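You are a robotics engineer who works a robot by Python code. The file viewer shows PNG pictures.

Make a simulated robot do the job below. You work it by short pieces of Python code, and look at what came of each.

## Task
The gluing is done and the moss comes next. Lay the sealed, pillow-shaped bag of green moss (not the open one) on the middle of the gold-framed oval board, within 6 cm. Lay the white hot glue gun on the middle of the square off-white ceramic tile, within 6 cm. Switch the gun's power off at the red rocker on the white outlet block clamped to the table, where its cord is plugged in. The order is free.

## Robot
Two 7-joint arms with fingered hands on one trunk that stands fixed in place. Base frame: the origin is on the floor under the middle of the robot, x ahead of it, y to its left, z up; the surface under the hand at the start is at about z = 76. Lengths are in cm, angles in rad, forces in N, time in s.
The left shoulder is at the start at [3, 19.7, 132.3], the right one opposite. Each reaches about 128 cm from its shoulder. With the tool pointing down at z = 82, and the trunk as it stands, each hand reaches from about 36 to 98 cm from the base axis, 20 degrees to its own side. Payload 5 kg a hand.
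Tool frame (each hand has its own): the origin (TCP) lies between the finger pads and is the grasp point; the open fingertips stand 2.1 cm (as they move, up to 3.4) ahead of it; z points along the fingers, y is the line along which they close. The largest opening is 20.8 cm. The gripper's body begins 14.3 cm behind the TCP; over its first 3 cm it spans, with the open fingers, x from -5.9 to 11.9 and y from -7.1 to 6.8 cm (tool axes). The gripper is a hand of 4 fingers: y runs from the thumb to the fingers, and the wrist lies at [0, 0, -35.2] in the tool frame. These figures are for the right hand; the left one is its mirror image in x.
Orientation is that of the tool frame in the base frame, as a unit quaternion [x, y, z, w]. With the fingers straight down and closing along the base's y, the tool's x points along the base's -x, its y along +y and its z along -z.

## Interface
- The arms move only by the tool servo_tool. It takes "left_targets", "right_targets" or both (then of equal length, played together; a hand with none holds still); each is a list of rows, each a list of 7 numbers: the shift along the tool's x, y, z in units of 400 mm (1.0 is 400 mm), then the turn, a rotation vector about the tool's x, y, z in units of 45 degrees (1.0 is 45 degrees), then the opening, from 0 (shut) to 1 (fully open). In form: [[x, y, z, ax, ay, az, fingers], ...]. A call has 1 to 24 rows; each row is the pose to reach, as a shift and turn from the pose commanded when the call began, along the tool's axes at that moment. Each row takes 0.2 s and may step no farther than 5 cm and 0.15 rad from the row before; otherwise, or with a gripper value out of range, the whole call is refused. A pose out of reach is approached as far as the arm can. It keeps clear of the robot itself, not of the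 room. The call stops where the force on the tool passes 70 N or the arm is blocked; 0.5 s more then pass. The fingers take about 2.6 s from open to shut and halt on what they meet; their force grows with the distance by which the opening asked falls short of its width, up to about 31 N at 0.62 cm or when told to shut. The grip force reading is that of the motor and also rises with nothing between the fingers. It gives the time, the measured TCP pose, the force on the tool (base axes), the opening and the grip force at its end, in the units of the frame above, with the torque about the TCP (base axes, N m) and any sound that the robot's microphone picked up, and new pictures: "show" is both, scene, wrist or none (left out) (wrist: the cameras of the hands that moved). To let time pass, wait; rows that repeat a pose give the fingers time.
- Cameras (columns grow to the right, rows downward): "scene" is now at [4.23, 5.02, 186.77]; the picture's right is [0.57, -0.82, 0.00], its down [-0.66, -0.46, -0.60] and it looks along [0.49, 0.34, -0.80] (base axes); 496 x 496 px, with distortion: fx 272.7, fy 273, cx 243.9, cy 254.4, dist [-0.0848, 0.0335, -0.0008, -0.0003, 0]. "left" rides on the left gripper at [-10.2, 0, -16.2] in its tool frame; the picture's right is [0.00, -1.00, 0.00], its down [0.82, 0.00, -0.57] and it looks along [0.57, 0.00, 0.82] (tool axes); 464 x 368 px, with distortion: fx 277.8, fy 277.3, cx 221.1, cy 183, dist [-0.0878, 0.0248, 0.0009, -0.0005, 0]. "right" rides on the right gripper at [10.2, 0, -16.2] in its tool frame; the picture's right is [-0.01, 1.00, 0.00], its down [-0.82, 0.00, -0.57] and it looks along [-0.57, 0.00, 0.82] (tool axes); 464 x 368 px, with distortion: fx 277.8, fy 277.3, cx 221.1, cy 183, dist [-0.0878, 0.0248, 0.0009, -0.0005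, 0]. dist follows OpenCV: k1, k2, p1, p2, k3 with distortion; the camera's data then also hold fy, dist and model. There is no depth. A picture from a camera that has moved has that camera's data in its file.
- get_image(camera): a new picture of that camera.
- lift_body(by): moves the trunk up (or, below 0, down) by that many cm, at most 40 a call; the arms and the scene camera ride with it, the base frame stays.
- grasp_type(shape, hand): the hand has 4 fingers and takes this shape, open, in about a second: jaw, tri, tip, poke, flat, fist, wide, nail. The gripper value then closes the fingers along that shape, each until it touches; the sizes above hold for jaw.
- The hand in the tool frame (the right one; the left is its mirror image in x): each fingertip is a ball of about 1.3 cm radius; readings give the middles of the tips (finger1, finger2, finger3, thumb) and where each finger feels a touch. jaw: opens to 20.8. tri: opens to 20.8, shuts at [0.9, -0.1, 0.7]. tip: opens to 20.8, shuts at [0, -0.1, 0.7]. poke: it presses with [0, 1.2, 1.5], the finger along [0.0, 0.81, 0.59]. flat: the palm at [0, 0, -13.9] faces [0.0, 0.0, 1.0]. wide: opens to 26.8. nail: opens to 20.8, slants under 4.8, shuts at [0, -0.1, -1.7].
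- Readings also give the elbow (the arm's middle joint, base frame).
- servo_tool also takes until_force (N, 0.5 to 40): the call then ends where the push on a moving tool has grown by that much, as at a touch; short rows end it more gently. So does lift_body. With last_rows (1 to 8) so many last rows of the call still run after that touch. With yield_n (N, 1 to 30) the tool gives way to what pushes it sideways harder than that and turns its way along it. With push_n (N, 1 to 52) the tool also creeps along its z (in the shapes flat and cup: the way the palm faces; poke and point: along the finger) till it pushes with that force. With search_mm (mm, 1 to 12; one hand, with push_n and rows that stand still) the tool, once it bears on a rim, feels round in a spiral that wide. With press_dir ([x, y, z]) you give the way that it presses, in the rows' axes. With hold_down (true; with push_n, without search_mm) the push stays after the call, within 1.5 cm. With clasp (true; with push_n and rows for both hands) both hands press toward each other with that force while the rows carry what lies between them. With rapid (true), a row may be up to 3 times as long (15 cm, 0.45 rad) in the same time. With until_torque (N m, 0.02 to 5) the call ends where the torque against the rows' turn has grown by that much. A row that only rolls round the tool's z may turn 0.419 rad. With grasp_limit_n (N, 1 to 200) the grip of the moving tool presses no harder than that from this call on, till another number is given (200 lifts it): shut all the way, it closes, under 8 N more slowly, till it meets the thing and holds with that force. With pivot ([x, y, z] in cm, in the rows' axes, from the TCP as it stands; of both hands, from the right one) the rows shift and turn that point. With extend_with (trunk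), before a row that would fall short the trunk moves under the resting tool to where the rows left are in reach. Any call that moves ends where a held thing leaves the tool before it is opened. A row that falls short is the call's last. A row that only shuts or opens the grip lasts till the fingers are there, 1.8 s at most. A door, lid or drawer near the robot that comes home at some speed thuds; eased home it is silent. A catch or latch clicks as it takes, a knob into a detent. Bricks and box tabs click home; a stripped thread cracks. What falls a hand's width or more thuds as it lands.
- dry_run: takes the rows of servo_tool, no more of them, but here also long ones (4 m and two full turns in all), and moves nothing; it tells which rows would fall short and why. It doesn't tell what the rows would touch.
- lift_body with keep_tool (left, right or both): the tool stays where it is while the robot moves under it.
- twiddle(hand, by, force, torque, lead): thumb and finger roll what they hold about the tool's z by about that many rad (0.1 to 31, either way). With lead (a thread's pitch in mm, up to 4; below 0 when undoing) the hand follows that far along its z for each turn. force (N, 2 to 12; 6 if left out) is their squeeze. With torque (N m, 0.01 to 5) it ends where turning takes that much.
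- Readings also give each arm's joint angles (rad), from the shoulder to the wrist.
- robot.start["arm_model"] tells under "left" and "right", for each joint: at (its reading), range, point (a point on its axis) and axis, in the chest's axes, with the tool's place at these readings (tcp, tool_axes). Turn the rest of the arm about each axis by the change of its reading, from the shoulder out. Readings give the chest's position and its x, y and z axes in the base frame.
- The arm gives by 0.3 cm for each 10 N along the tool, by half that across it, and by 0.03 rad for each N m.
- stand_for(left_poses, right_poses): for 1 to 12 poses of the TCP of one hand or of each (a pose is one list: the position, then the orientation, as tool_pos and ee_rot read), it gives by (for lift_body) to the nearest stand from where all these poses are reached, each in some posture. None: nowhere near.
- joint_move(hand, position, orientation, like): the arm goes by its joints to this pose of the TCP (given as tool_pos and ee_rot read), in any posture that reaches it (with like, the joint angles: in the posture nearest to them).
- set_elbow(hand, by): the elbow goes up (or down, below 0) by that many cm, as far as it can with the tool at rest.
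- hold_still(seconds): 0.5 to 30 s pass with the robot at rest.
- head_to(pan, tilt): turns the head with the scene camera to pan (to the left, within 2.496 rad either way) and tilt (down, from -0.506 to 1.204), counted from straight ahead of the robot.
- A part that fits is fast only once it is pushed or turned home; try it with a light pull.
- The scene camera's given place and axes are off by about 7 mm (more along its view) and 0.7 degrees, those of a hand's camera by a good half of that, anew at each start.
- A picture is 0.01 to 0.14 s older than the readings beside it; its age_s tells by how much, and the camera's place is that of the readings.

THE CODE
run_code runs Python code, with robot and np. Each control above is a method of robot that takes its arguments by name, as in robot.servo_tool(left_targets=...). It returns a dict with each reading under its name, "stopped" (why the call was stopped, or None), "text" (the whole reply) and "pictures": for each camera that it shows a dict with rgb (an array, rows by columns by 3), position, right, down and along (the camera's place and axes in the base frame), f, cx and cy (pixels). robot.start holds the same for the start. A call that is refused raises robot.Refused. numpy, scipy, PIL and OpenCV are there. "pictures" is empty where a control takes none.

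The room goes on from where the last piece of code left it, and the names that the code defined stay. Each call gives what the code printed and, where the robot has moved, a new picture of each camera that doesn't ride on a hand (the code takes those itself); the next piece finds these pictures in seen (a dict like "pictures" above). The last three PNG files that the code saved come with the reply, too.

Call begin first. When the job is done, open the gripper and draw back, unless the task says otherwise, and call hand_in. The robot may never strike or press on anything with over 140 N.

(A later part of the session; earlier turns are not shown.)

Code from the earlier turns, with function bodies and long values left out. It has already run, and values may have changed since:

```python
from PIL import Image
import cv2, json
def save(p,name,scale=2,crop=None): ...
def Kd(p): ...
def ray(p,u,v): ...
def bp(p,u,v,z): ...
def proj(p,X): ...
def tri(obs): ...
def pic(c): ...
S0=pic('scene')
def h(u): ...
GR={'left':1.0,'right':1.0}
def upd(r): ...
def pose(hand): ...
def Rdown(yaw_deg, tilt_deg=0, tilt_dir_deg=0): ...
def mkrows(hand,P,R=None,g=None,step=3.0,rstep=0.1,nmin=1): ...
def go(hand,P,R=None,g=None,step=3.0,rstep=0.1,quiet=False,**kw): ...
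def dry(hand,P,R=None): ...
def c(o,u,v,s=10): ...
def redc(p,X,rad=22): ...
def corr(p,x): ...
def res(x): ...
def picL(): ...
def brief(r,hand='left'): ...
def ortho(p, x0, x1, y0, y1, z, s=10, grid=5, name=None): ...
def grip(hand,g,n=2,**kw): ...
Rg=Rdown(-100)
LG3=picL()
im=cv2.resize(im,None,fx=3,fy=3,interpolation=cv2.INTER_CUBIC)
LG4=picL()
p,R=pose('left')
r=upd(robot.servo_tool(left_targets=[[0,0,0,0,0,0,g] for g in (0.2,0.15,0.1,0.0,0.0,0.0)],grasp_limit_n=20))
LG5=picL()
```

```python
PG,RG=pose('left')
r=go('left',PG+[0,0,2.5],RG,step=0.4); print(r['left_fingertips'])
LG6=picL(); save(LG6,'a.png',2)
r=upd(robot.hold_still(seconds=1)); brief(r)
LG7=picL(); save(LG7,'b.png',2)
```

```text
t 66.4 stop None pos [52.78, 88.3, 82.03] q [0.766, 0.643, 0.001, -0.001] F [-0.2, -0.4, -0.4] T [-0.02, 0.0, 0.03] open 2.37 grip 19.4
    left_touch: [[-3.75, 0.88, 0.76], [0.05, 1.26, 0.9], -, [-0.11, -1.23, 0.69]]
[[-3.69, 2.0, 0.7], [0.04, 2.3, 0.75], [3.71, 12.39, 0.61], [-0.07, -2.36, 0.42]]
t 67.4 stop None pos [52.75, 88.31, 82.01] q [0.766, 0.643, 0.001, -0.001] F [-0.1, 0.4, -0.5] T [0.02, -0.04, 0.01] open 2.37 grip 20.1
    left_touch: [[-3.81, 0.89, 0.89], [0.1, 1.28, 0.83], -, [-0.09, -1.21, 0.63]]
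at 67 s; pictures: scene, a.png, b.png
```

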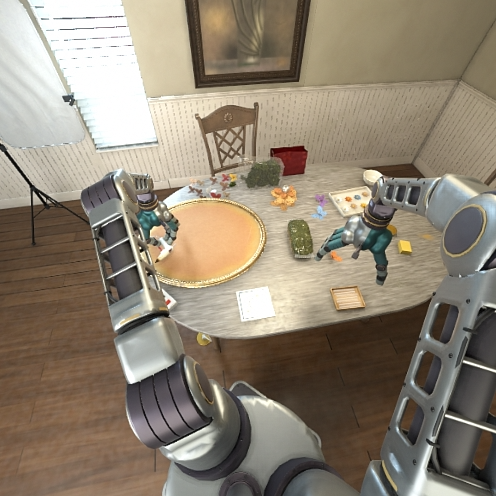

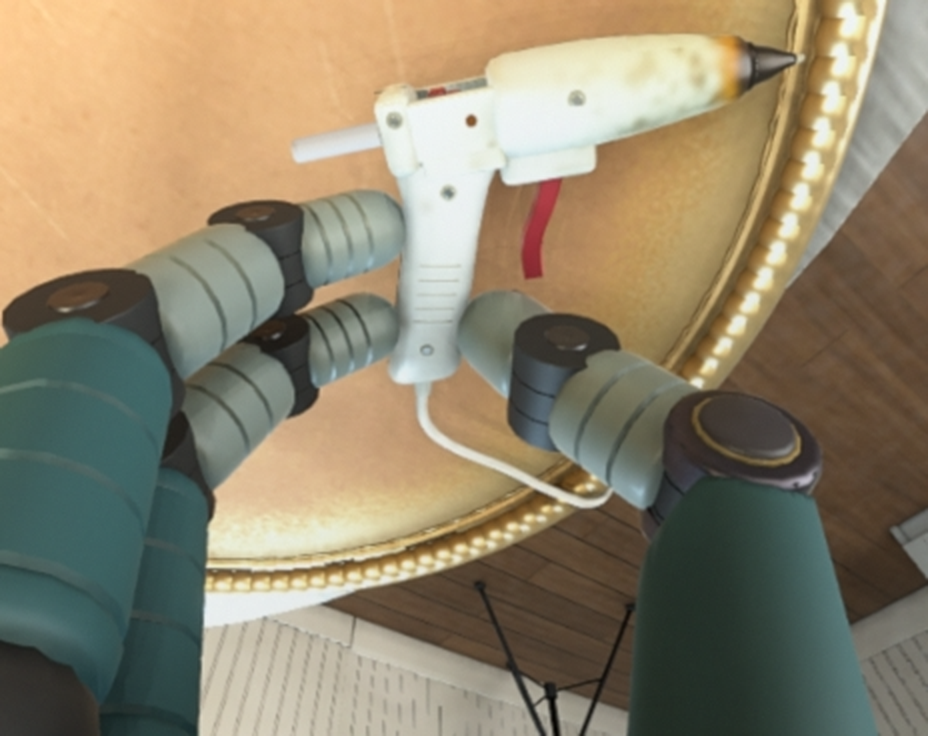

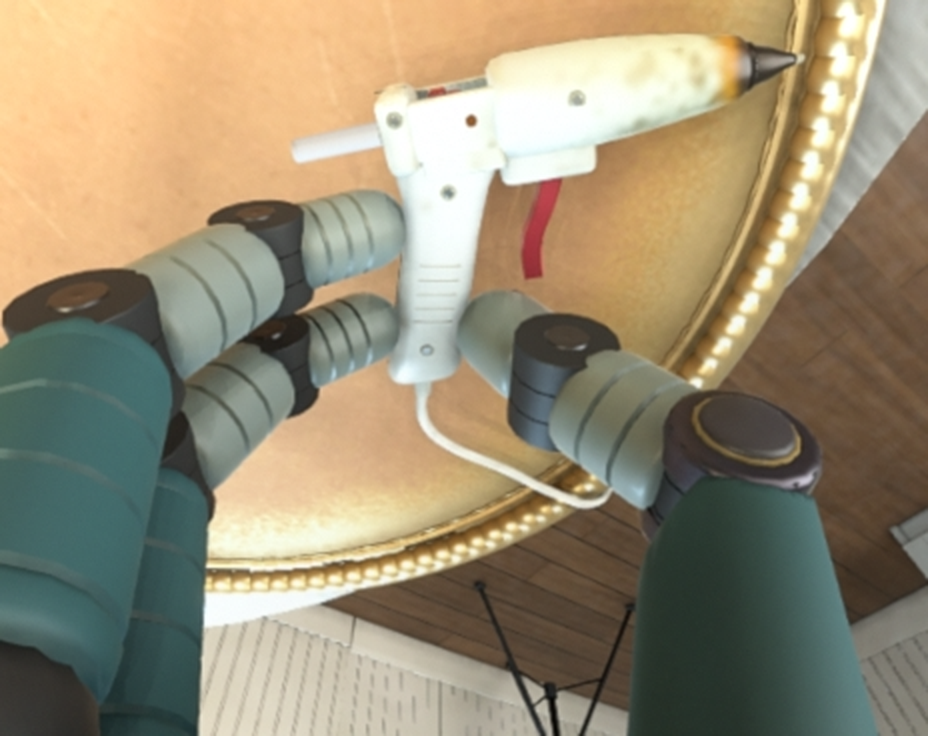

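```python
p,R=pose('left')
GP={}
for n,(u,v) in dict(noz=(803,59),stick=(294,152),butt=(423,382),back=(385,88),top=(620,35)).items():
    X=bp(LG7,h(u),h(v),p[2]-0.9); GP[n]=R.inv().apply(X-p); print(n,X,GP[n])
go('left',[50,88,92],RG,step=1.2)
r=go('left',[33,85,97],RG,step=1.5)
save(picL(),'a.png',1.5)
dry('left',[18,70,97],Rdown(-90))
```

```text
noz [40.95 81.4  81.11] [ -8.86 -10.42   0.88]
stick [55.66 81.6  81.11] [-6.11  4.03  0.88]
butt [53.5  90.6  81.11] [2.39 0.35 0.91]
back [52.62 80.37 81.11] [-7.85  1.24  0.88]
top [46.09 80.08 81.11] [-9.26 -5.13  0.88]
t 69.7 stop None pos [49.99, 88.09, 92.11] q [0.767, 0.642, 0.003, 0.0] F [0.0, 0.2, 0.2] T [0.0, -0.05, -0.01] open 2.29 grip 19.8
    left_touch: [[-3.81, 0.9, 0.82], [0.03, 1.3, 0.81], -, [-0.09, -1.22, 0.77]]
t 73.3 stop None pos [33.0, 84.96, 97.06] q [0.766, 0.643, -0.002, -0.001] F [1.0, -0.4, -1.5] T [0.04, 0.02, 0.02] open 2.29 grip 19.9
    left_touch: [[-3.79, 0.89, 0.82], [0.1, 1.35, 0.89], -, [-0.08, -1.22, 0.68]]
every row is in reach
left fingertips at the last pose, as now bent (base frame): [[20.0, 66.2, 96.1], [20.3, 69.9, 96.0], [30.4, 73.7, 96.2], [15.6, 69.9, 96.4]]
at 74 s; pictures: scene, a.png
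```

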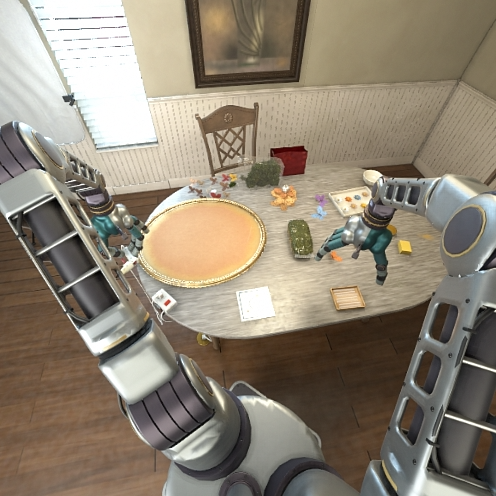

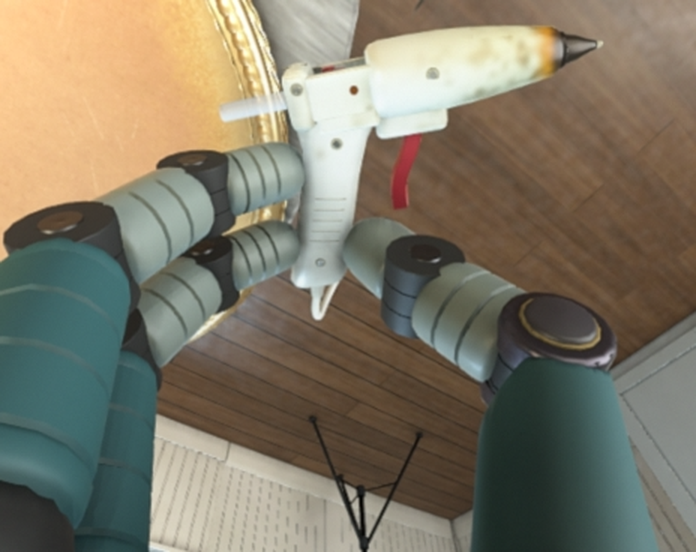

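```python
r=go('left',[20,73,97],Rdown(-85),step=1.5)
d=dry('left',[22,55,97],Rdown(-65))
if 'every row' in d['text']:
    r=go('left',[22,55,97],Rdown(-65),step=1.5); print(r['left_joint angles'])
save(picL(),'a.png',1.5)
```

```text
t 77.5 stop None pos [19.83, 72.77, 96.87] q [0.675, 0.738, -0.002, -0.001] F [-0.3, 0.5, -0.7] T [0.05, -0.02, -0.01] open 2.29 grip 20.0
    left_touch: [[-3.81, 0.86, 0.77], [0.13, 1.32, 0.91], -, [-0.08, -1.15, 0.68]]
every row is in reach
left fingertips at the last pose, as now bent (base frame): [[25.5, 52.7, 96.2], [24.3, 56.2, 96.2], [31.8, 63.8, 96.4], [20.0, 54.2, 96.5]]
t 80.4 stop None pos [22.19, 55.19, 96.99] q [0.539, 0.842, 0.003, 0.002] F [-0.2, 0.0, -0.7] T [0.02, 0.06, 0.02] open 2.31 grip 19.5
    left_touch: [[-3.83, 0.95, 0.83], [0.14, 1.32, 0.86], -, [-0.04, -1.18, 0.67]]
[0.885, 0.127, -0.183, 2.443, -0.504, 0.29, -0.166]
at 80 s; pictures: scene, a.png
```

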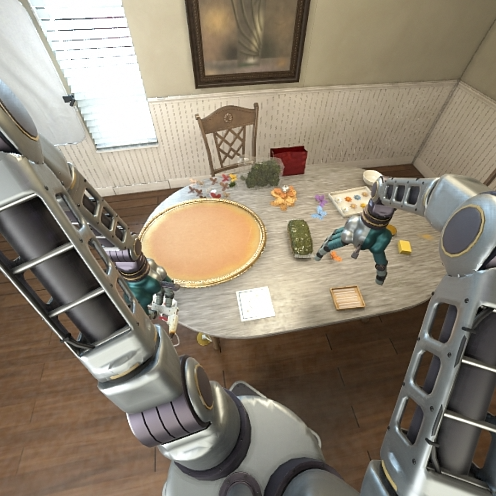

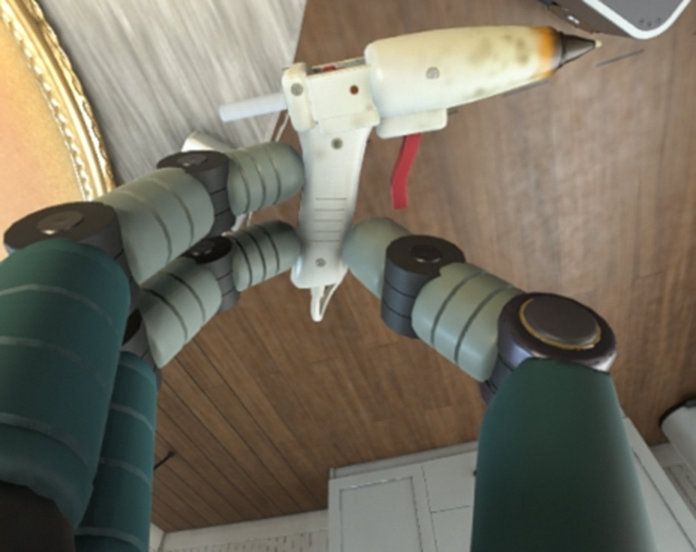

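```python
r=go('left',[32,43,95],Rdown(-20),step=1.5,rstep=0.07)
d=dry('left',[47.8,31,92],Rdown(50))
if 'every row' in d['text']:
    r=go('left',[47.8,31,92],Rdown(50),step=1.5,rstep=0.07); print(r['left_joint angles'])
LT=picL(); save(LT,'a.png',2)
ortho(LT,38,68,17,47,76.8,25,2,'b.png');
```

```text
t 84.5 stop None pos [32.12, 42.89, 95.02] q [0.175, 0.985, -0.004, 0.002] F [-0.4, 0.9, -0.8] T [-0.04, -0.03, 0.07] open 2.31 grip 20.0
    left_touch: [[-3.79, 0.92, 0.77], [0.05, 1.32, 0.91], -, [-0.15, -1.11, 0.73]]
every row is in reach
left fingertips at the last pose, as now bent (base frame): [[48.6, 35.4, 91.1], [46.0, 32.7, 91.1], [35.9, 36.3, 91.2], [49.6, 29.7, 91.3]]
t 88.6 stop None pos [47.72, 31.25, 91.78] q [-0.424, 0.905, 0.004, 0.002] F [0.2, -1.1, -0.4] T [0.01, 0.04, -0.01] open 2.22 grip 20.5
    left_touch: [[-3.75, 0.86, 0.92], [0.11, 1.2, 0.92], -, [-0.05, -1.21, 0.65]]
[-0.218, 0.593, -0.562, 2.293, -0.183, 0.237, 2.374]
at 89 s; pictures: scene, a.png, b.png
```

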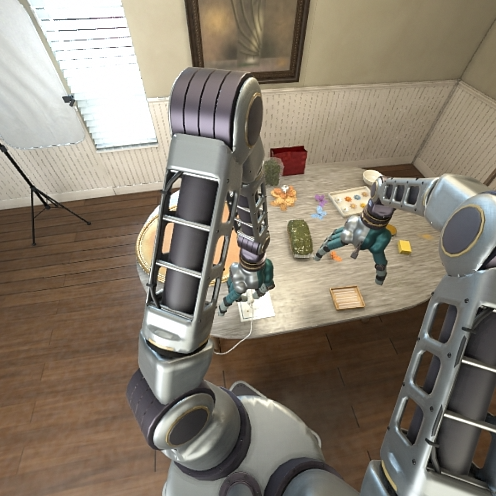

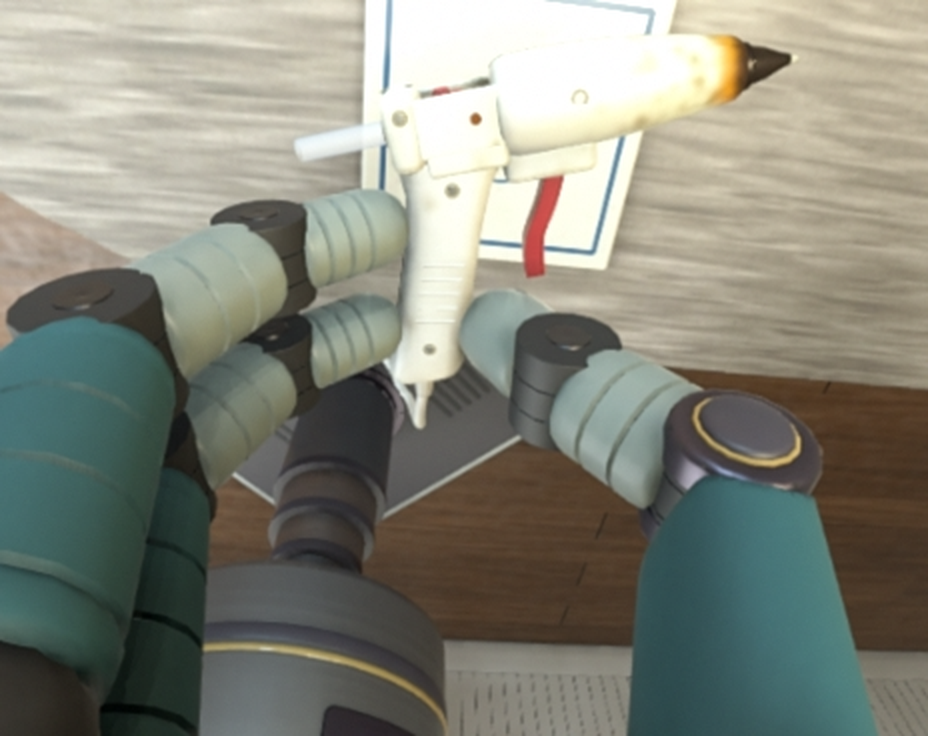

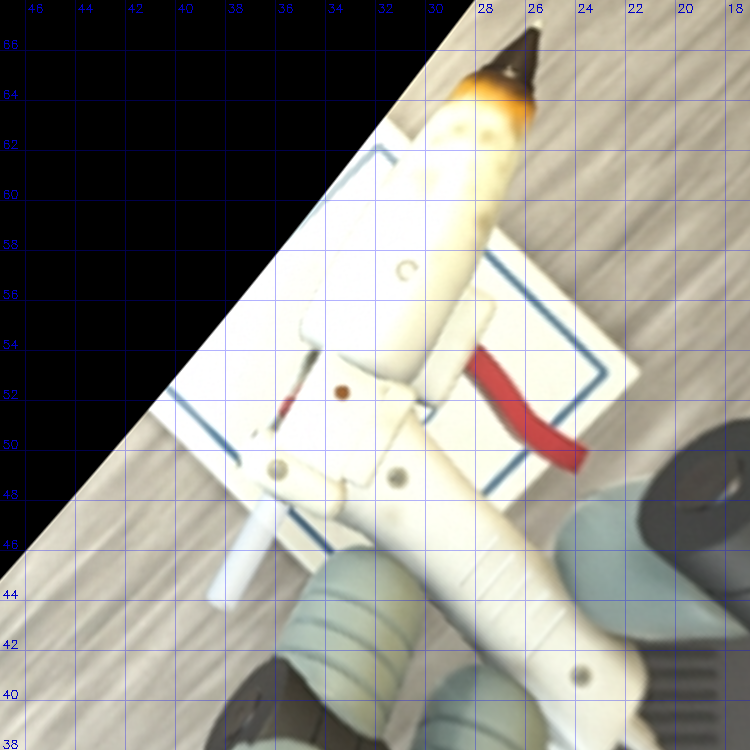

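```python
Rt=Rdown(50)
r=go('left',[47.8,30.4,82],Rt,step=1.0)
LT2=picL(); save(LT2,'a.png',1.5)
r=go('left',[47.8,30.4,80.3],Rt,step=0.3,until_force=3)
if not r['stopped']:
    r=go('left',[47.8,30.4,78.4],Rt,step=0.1,until_force=3)
LT3=picL(); save(LT3,'b.png',2)
```

```text
t 91.5 stop None pos [47.75, 30.34, 82.09] q [-0.423, 0.906, -0.001, -0.002] F [0.1, -0.2, 0.4] T [0.0, 0.0, -0.02] open 2.2 grip 20.3
    left_touch: [[-3.77, 0.78, 0.85], [0.13, 1.16, 0.81], -, [-0.11, -1.27, 0.72]]
t 93.8 stop None pos [47.88, 30.36, 80.12] q [-0.423, 0.906, -0.002, -0.001] F [0.7, -0.2, -0.7] T [-0.04, 0.05, -0.01] open 2.2 grip 19.5
    left_touch: [[-3.87, 0.79, 0.84], [0.05, 1.2, 0.93], -, [-0.1, -1.31, 0.64]]
t 97.0 stop stopped in row 14 (left hand): the force on the tool changed by as much as was asked; the commanded pose now lies on the row's line, as far along as the tool got pos [47.81, 30.47, 79.25] q [-0.424, 0.906, 0.004, 0.002] F [-0.2, 0.0, 1.3] T [0.0, -0.05, 0.05] open 2.2 grip 19.8
    left_touch: [[-3.86, 0.81, 0.87], [0.07, 1.24, 0.88], -, [-0.05, -1.14, 0.7]]
at 97 s; pictures: scene, a.png, b.png
```

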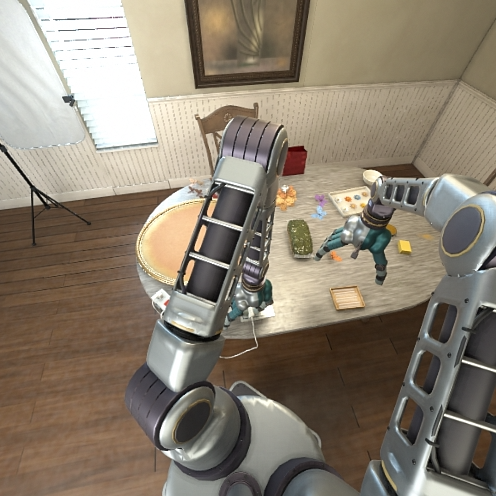

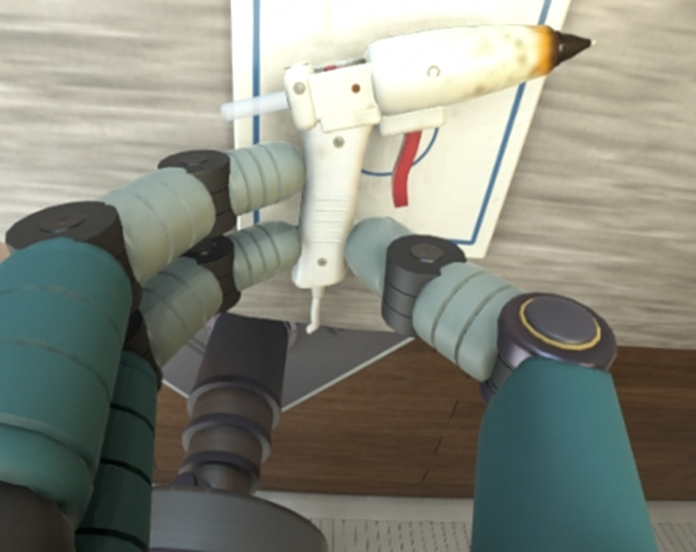

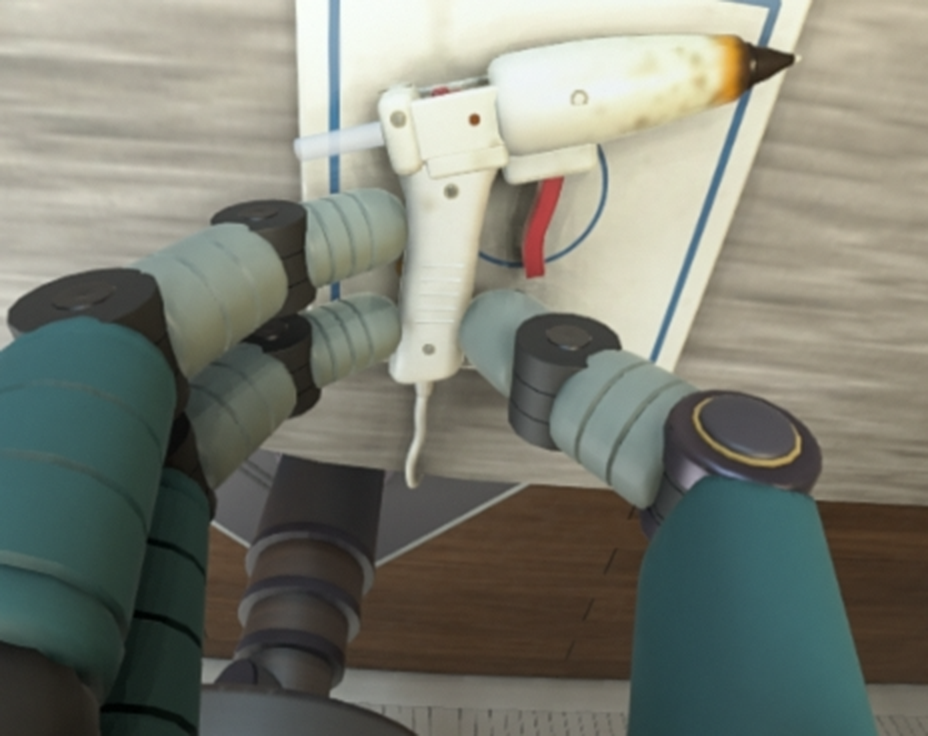

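```python
r=upd(robot.servo_tool(left_targets=[[0,0,0,0,0,0,g] for g in (0.13,0.17,0.21,0.24,0.24)])); GR['left']=0.24; brief(r)
save(picL(),'a.png',1.5)
p,R=pose('left')
go('left',p+[0,0,4],R,step=0.6)
go('left',p+[3,3,14],R,step=2)
LT4=picL(); save(LT4,'b.png',2)
```

```text
t 99.3 stop None pos [47.81, 30.47, 79.24] q [-0.423, 0.906, 0.003, 0.002] F [0.4, 0.1, 0.7] T [-0.02, 0.03, 0.01] open 4.89 grip 0.1
t 101.1 stop None pos [47.76, 30.52, 83.24] q [-0.423, 0.906, 0.003, 0.002] F [-0.6, -1.0, -0.2] T [-0.02, 0.01, -0.02] open 4.88 grip 0.0
t 102.7 stop None pos [50.89, 33.56, 93.13] q [-0.422, 0.906, 0.004, 0.001] F [0.2, -0.5, -0.2] T [0.0, 0.02, 0.03] open 4.88 grip 0.0
at 103 s; pictures: scene, a.png, b.png
```

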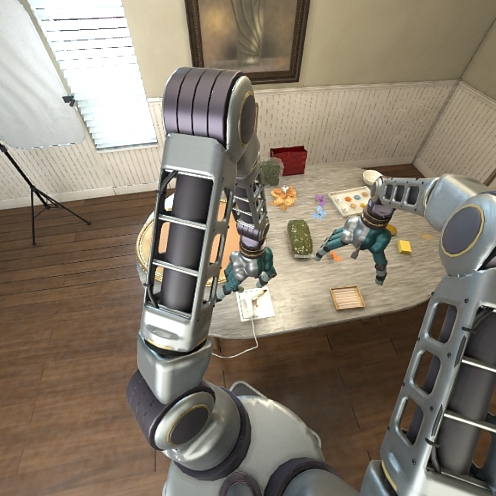

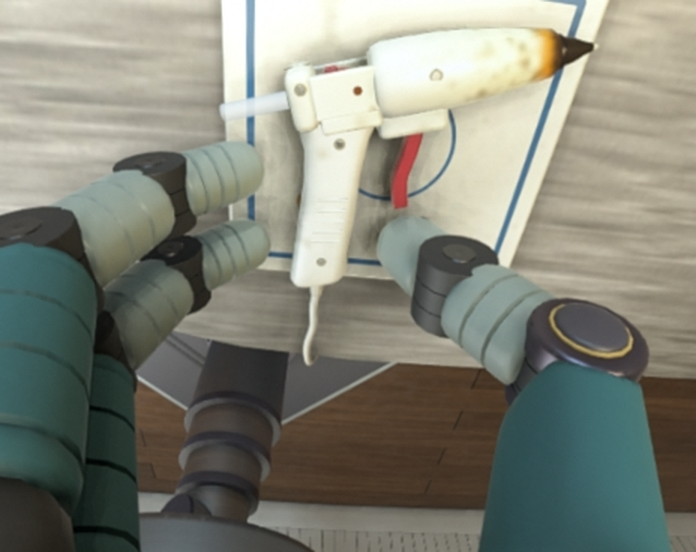

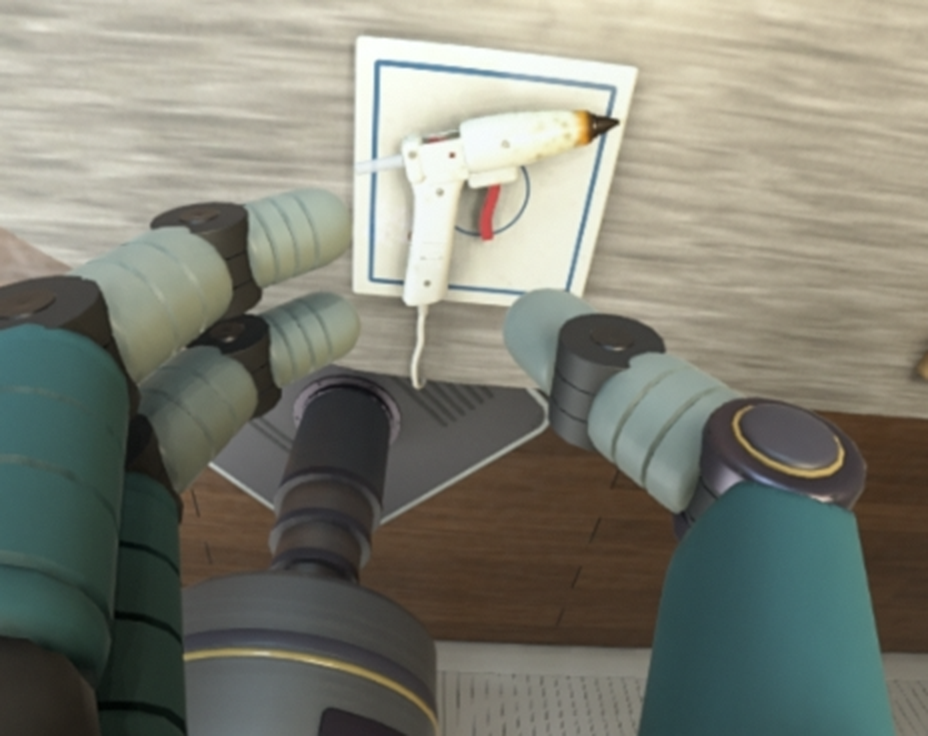

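```python
go('left',[56,36,100],Rdown(31))
r=upd(robot.grasp_type(shape='jaw',hand='left')); GR['left']=1.0; brief(r)
d=dry('right',[58,-25,105])
if 'every row' in d['text']: go('right',[58,-25,105])
for t in (0,10,20):
    print('tilt',t); dry('left',[96.5,33,79],Rdown(31,t,31))
    print(robot.stand_for(left_poses=[[96.5,33,79]+list(map(float,Rdown(31,t,31).as_quat())),[96.5,33,90]+list(map(float,Rdown(31,t,31).as_quat())),[68.5,76.4,80]+list(map(float,Rdown(31,t,31).as_quat()))])['text'])
```

```text
t 104.0 stop None pos [56.08, 35.96, 100.14] q [-0.269, 0.963, -0.002, -0.002] F [-0.1, 0.3, -0.9] T [0.04, -0.02, -0.02] open 4.88 grip 0.0
t 104.9 stop None pos [56.06, 35.95, 100.17] q [-0.27, 0.963, -0.002, 0.0] F [0.2, -0.3, -0.1] T [0.0, 0.0, -0.01] open 19.62 grip 0.1
every row is in reach
right fingertips at the last pose, as now bent (base frame): [[54.1, -13.4, 104.2], [57.8, -13.4, 104.2], [61.5, -13.4, 104.2], [57.8, -36.9, 104.5]]
t 108.5 stop None pos [57.78, -25.03, 105.38] q [-0.001, 1.0, -0.002, -0.001] F [-1.2, -0.2, -0.1] T [-0.01, 0.0, 0.03] open 20.77 grip 0.1
tilt 0
left hand would fall short: row 15, 16 (row 15: the arm is stretched; short by 1.0 cm and 0.0 rad; no clear posture reaches the last pose from here; it does with the tool turned by [0.262, -0.454, 0.0] rad about the base axes; with extend_with the robot looks for a place from which the rows are in reach)
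left fingertips at the last pose, as now bent (base frame): [[93.6, 44.8, 78.2], [90.4, 42.9, 78.1], [87.3, 41.0, 78.1], [102.6, 22.7, 78.4]]
by: None
tilt 10
every row is in reach
left fingertips at the last pose, as now bent (base frame): [[93.7, 44.8, 78.8], [90.6, 43.0, 78.1], [87.4, 41.1, 77.5], [102.6, 22.7, 78.5]]
by: None
tilt 20
every row is in reach
left fingertips at the last pose, as now bent (base frame): [[93.6, 44.8, 79.5], [90.7, 43.1, 78.1], [87.7, 41.3, 76.9], [102.7, 22.7, 78.5]]
by: -10.0
at 108 s; pictures: scene
```

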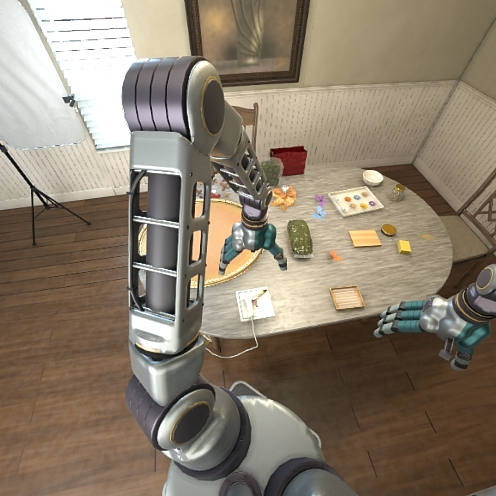

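```python
go('left',[66,36,110],Rdown(31,12,31))
r=upd(robot.lift_body(by=-10)); brief(r); print(r['right_tool_pos'],r['chest position'])
Rb=Rdown(31,12,31)
d=dry('left',[97,34,97],Rb)
if 'every row' in d['text']:
    r=go('left',[97,34,97],Rb); print(r['left_joint angles'])
    B1=picL(); save(B1,'a.png',2)
    ortho(B1,78,116,15,53,78.5,22,2,'b.png')
```

```text
t 110.0 stop None pos [65.9, 35.99, 110.16] q [-0.264, 0.959, 0.03, 0.1] F [-0.3, 0.6, 1.0] T [-0.01, 0.02, -0.03] open 20.71 grip 0.1
t 111.8 stop None pos [65.95, 35.9, 100.26] q [-0.264, 0.959, 0.029, 0.102] F [-0.4, 0.0, -0.3] T [-0.01, -0.07, 0.01] open 20.71 grip 0.1
[57.81, -25.18, 95.31] [0.51, 0.06, 122.5]
every row is in reach
left fingertips at the last pose, as now bent (base frame): [[94.2, 46.0, 96.8], [91.1, 44.2, 95.9], [88.0, 42.3, 95.1], [103.2, 23.9, 96.3]]
t 114.4 stop None pos [96.98, 34.07, 96.74] q [-0.265, 0.959, 0.031, 0.095] F [1.2, -0.4, -1.0] T [0.07, 0.09, 0.04] open 20.71 grip 0.1
[-0.047, 1.08, -0.344, 0.77, -0.152, 1.096, 2.049]
at 114 s; pictures: scene, a.png, b.png
```

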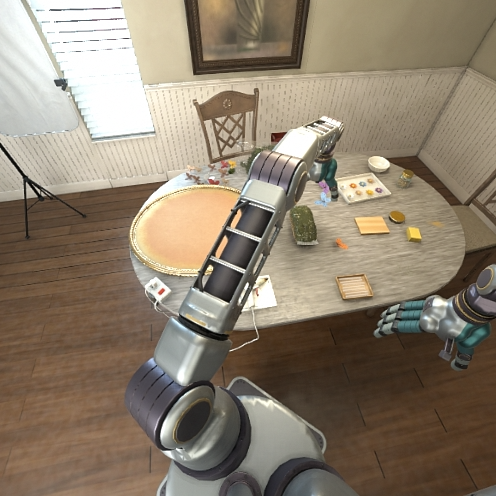

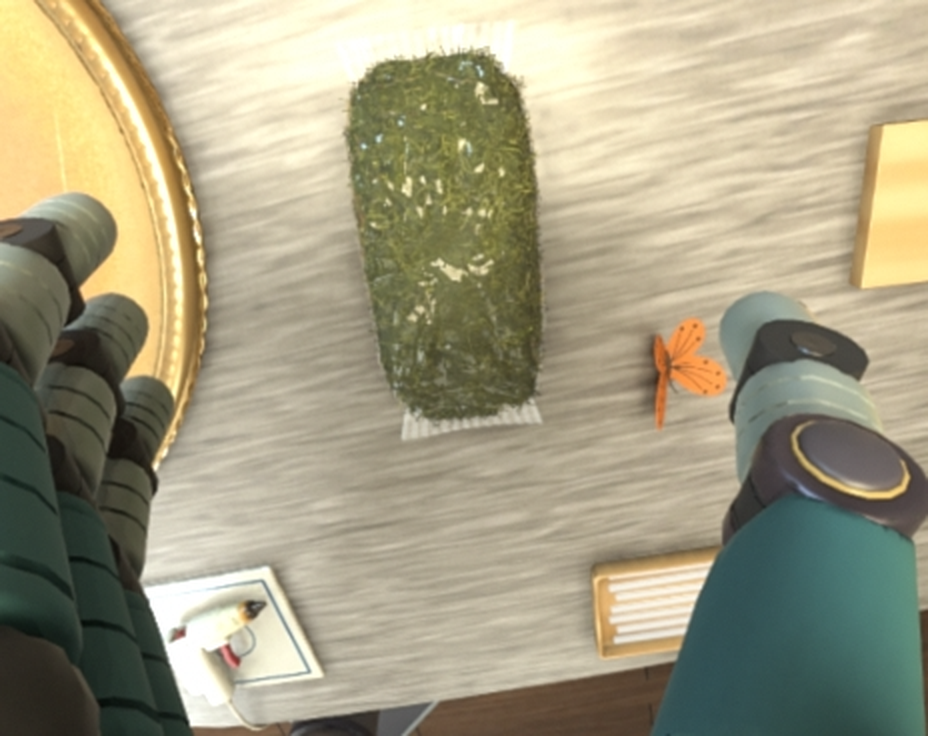

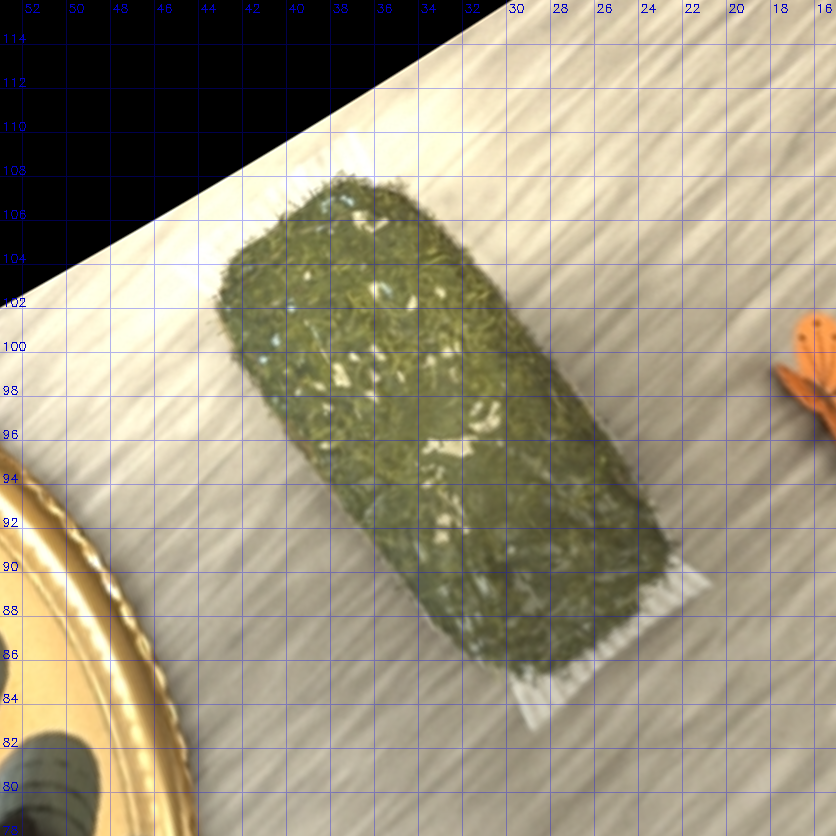

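```python
print(tri([(B1,h(403),h(439)),(S0,*c((120,150),700,430,4))]),tri([(B1,h(542),h(422)),(S0,*c((120,150),775,427,4))]))
Rb=Rdown(36,7,36)
d=dry('left',[96.8,32.4,88],Rb); d2=dry('left',[96.8,32.4,79],Rb)
if 'every row' in d['text']:
    r=go('left',[96.8,32.4,88],Rb,g=0.8,step=1.5); print(r['left_joint angles'])
    B2=picL(); save(B2,'a.png',2)
    ortho(B2,78,116,15,53,78.5,22,2,'b.png')
```

```text
(array([83.45, 29.45, 79.78]), [0.4291939536345913, 0.429193953634593]) (array([89.62, 21.86, 79.59]), [0.7466576284618106, 0.7466576284618176])
every row is in reach
left fingertips at the last pose, as now bent (base frame): [[93.1, 44.0, 87.6], [90.1, 41.8, 87.1], [87.1, 39.7, 86.6], [104.0, 22.8, 87.7]]
every row is in reach
left fingertips at the last pose, as now bent (base frame): [[93.2, 44.0, 78.6], [90.2, 41.8, 78.1], [87.3, 39.6, 77.6], [104.1, 22.7, 78.7]]
t 116.3 stop None pos [96.92, 32.33, 88.19] q [-0.31, 0.949, 0.017, 0.061] F [-0.8, 0.3, -1.0] T [0.05, -0.02, -0.01] open 16.4 grip 0.0
[0.005, 1.239, -0.333, 0.618, -0.099, 1.148, 2.124]
at 116 s; pictures: scene, a.png, b.png
```

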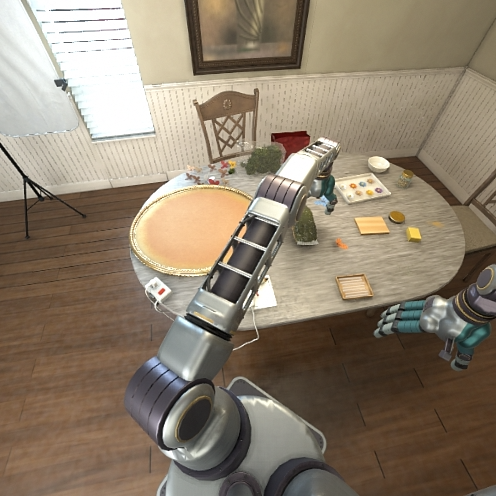

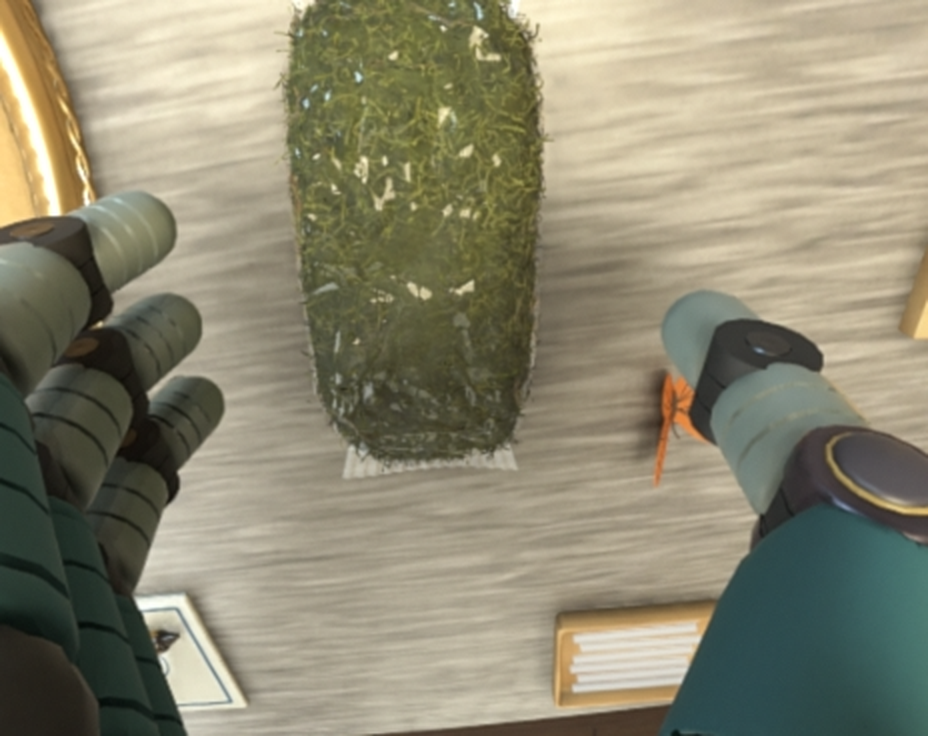

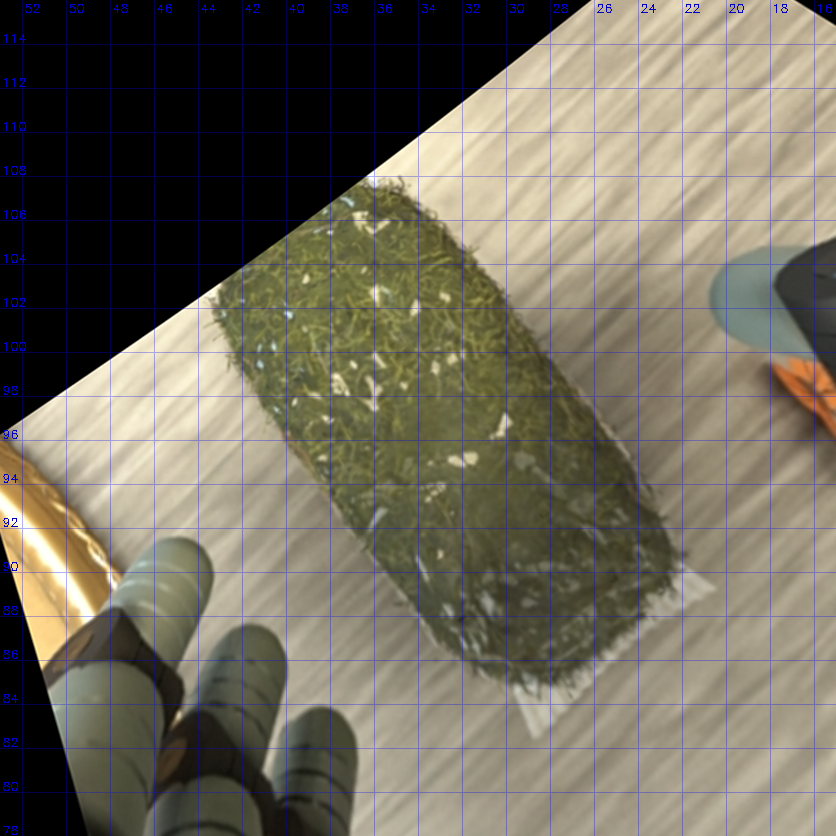

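```python
r=go('left',[96.9,32.7,79.8],Rb,step=0.7,until_force=4)
B3=picL(); save(B3,'a.png',1.5)
if not r['stopped']:
    r=upd(robot.servo_tool(left_targets=[[0,0,0,0,0,0,g] for g in (0.72,0.65,0.58,0.52,0.45,0.3,0.0,0.0)],grasp_limit_n=10)); GR['left']=0.0; brief(r); print(r['left_fingertips'])
    B4=picL(); save(B4,'b.png',2)
```

```text
t 120.6 stop None pos [96.97, 32.75, 79.55] q [-0.31, 0.949, 0.017, 0.061] F [-0.9, 0.2, -0.5] T [-0.01, -0.01, 0.02] open 16.52 grip 0.1
t 125.5 stop None pos [96.96, 32.73, 79.54] q [-0.31, 0.949, 0.017, 0.061] F [0.3, 0.5, -0.1] T [-0.02, -0.01, 0.02] open 7.43 grip 9.8
[[-3.76, 4.96, 0.8], [-0.01, 4.91, 0.87], [3.63, 4.89, 0.78], [-0.01, -5.0, 0.42]]
at 126 s; pictures: scene, a.png, b.png
```

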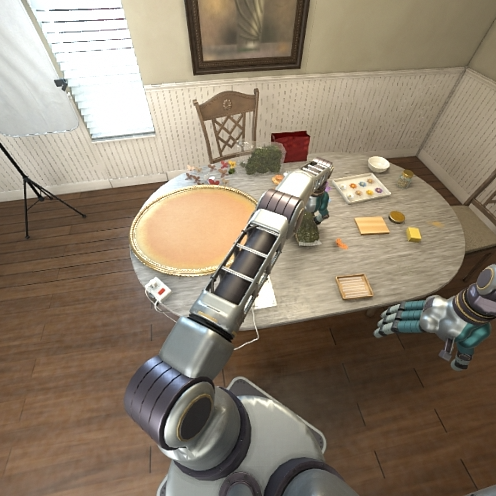

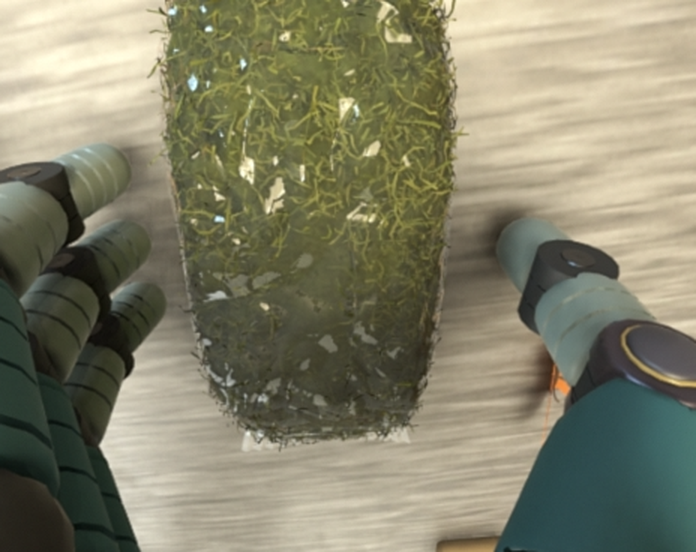

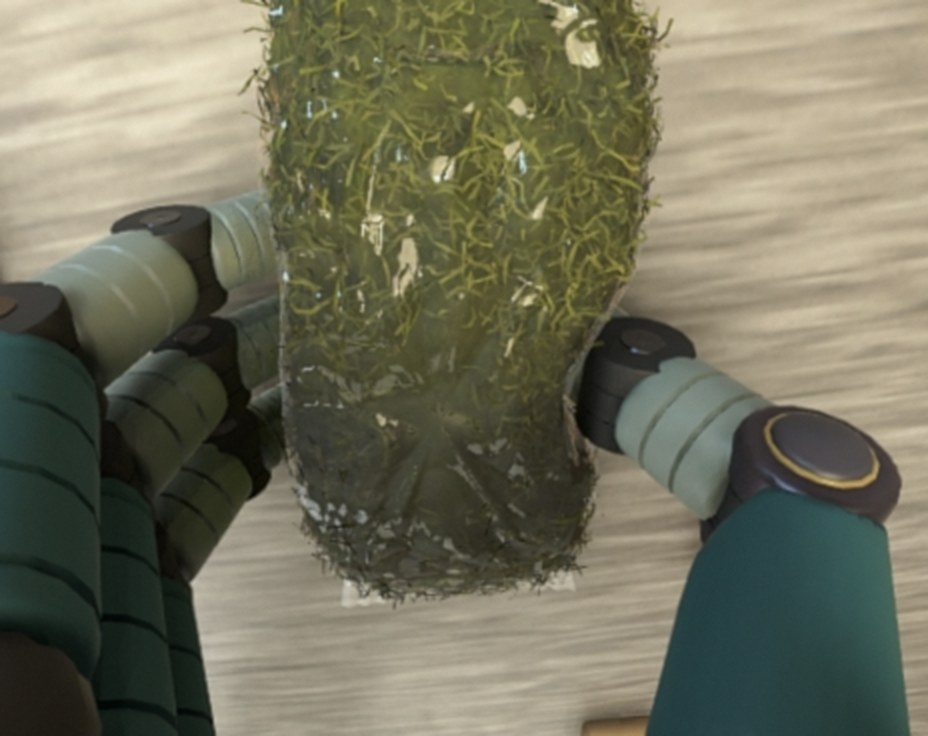

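```python
PB,RB=pose('left')
r=go('left',PB+[0,0,3],RB,step=0.5)
save(picL(),'a.png',1.5)
if not r['stopped']:
    r=go('left',PB+[-2,0,10],RB,step=0.8)
    B5=picL(); save(B5,'b.png',1.5)
```

```text
t 129.0 stop None pos [96.81, 32.74, 82.61] q [-0.31, 0.949, 0.017, 0.061] F [-0.2, 0.3, -0.7] T [-0.03, 0.03, -0.01] open 4.92 grip 10.0
t 131.4 stop None pos [94.95, 32.86, 89.65] q [-0.311, 0.949, 0.02, 0.058] F [0.4, -0.6, -1.0] T [-0.02, 0.04, -0.01] open 4.87 grip 9.9
at 131 s; pictures: scene, a.png, b.png
```

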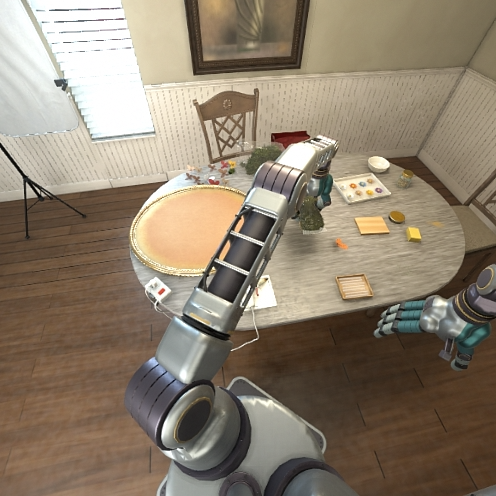

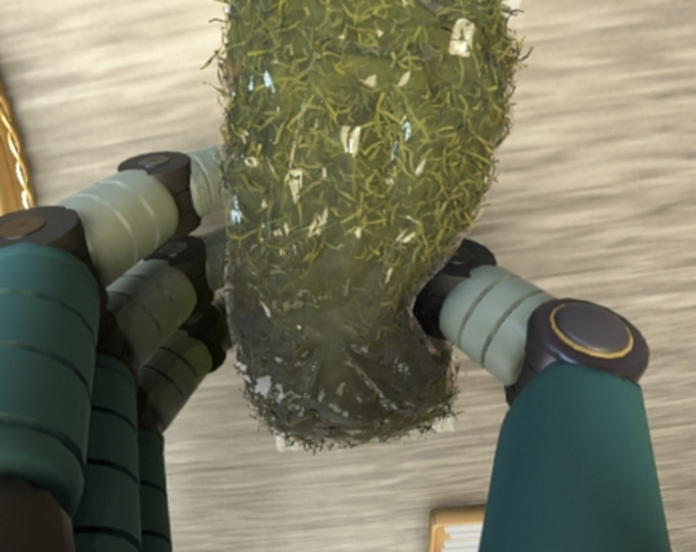

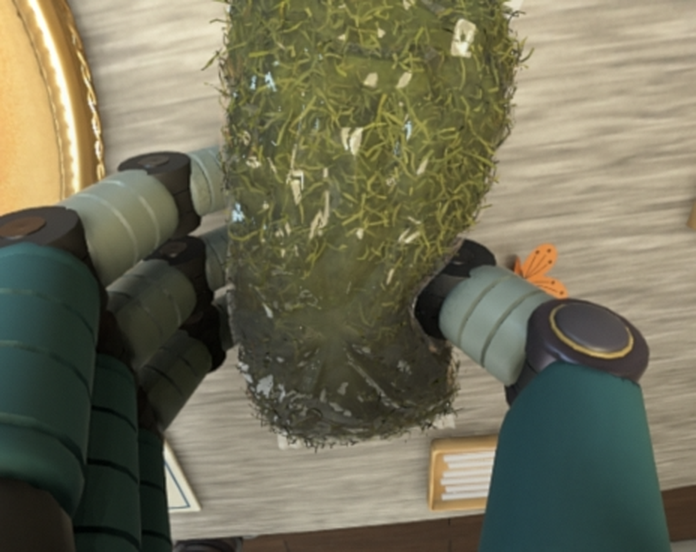

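```python
r=go('left',[88,42,92],RB,step=1.5)
if not r['stopped']: r=go('left',[68.2,76.7,91],RB,step=1.7)
if not r['stopped']: r=go('left',[68.2,76.7,83],RB,step=0.8,until_force=4)
B6=picL(); save(B6,'a.png',1.5)
```

```text
t 135.9 stop None pos [88.11, 41.88, 92.05] q [-0.307, 0.95, 0.015, 0.059] F [0.5, 0.2, -1.2] T [0.0, 0.0, -0.03] open 4.87 grip 9.6
t 141.6 stop None pos [68.25, 76.86, 90.71] q [-0.309, 0.949, 0.016, 0.065] F [0.0, -0.1, -0.7] T [0.01, -0.02, -0.01] open 4.88 grip 9.6
t 145.2 stop None pos [68.11, 76.46, 83.01] q [-0.313, 0.948, 0.014, 0.063] F [-1.1, 0.4, 0.1] T [0.0, -0.04, -0.03] open 4.88 grip 9.8
at 145 s; pictures: scene, a.png
```

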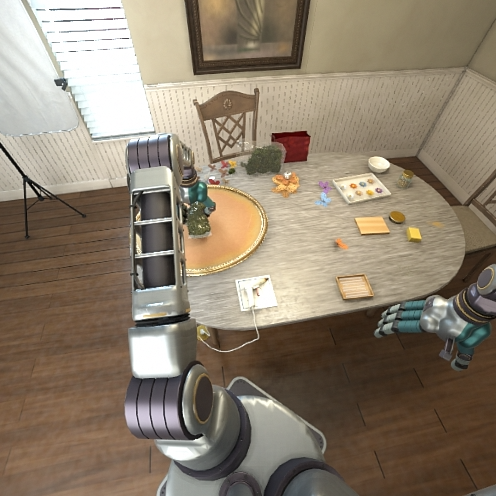

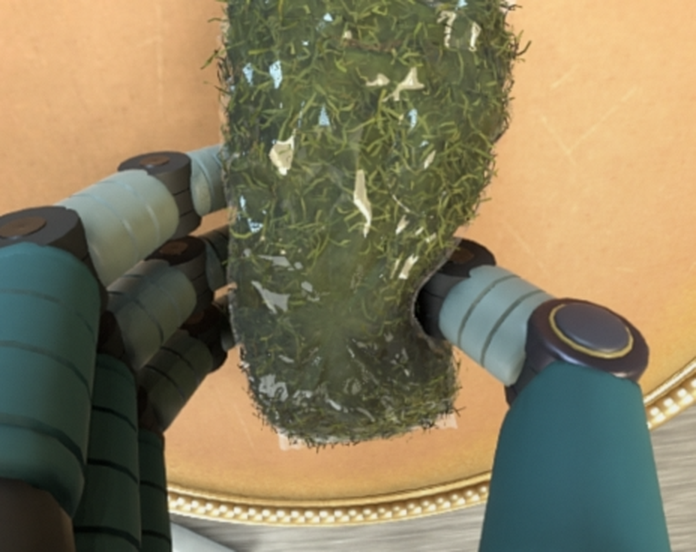

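```python
r=go('left',[68.1,76.7,80.4],RB,step=0.2,until_force=2.5)
r=upd(robot.servo_tool(left_targets=[[0,0,0,0,0,0,float(g)] for g in np.linspace(0.25,0.85,13)])); GR['left']=0.85; brief(r)
save(picL(),'a.png',1.5)
p,R=pose('left')
r=go('left',p+[0,0,8],R,step=1.0)
r=go('left',p+[0,0,24],R,step=2.5)
B7=picL(); save(B7,'b.png',2)
```

```text
t 149.2 stop stopped in row 14 (left hand): the force on the tool changed by as much as was asked; the commanded pose now lies on the row's line, as far along as the tool got pos [68.08, 76.76, 80.55] q [-0.31, 0.949, 0.021, 0.059] F [0.6, -0.3, 1.4] T [-0.01, 0.03, -0.04] open 4.75 grip 9.9
t 165.7 stop None pos [68.08, 76.77, 80.51] q [-0.31, 0.949, 0.021, 0.059] F [0.6, 0.3, 0.2] T [0.02, 0.02, 0.01] open 17.63 grip 0.0
t 167.8 stop None pos [68.07, 76.72, 88.62] q [-0.31, 0.949, 0.021, 0.059] F [0.1, -0.5, 0.5] T [0.0, 0.0, -0.02] open 17.64 grip 0.0
t 169.7 stop None pos [68.06, 76.94, 104.54] q [-0.31, 0.948, 0.021, 0.06] F [0.1, 0.2, 0.3] T [0.0, -0.02, -0.02] open 17.64 grip 0.0
at 170 s; pictures: scene, a.png, b.png
```

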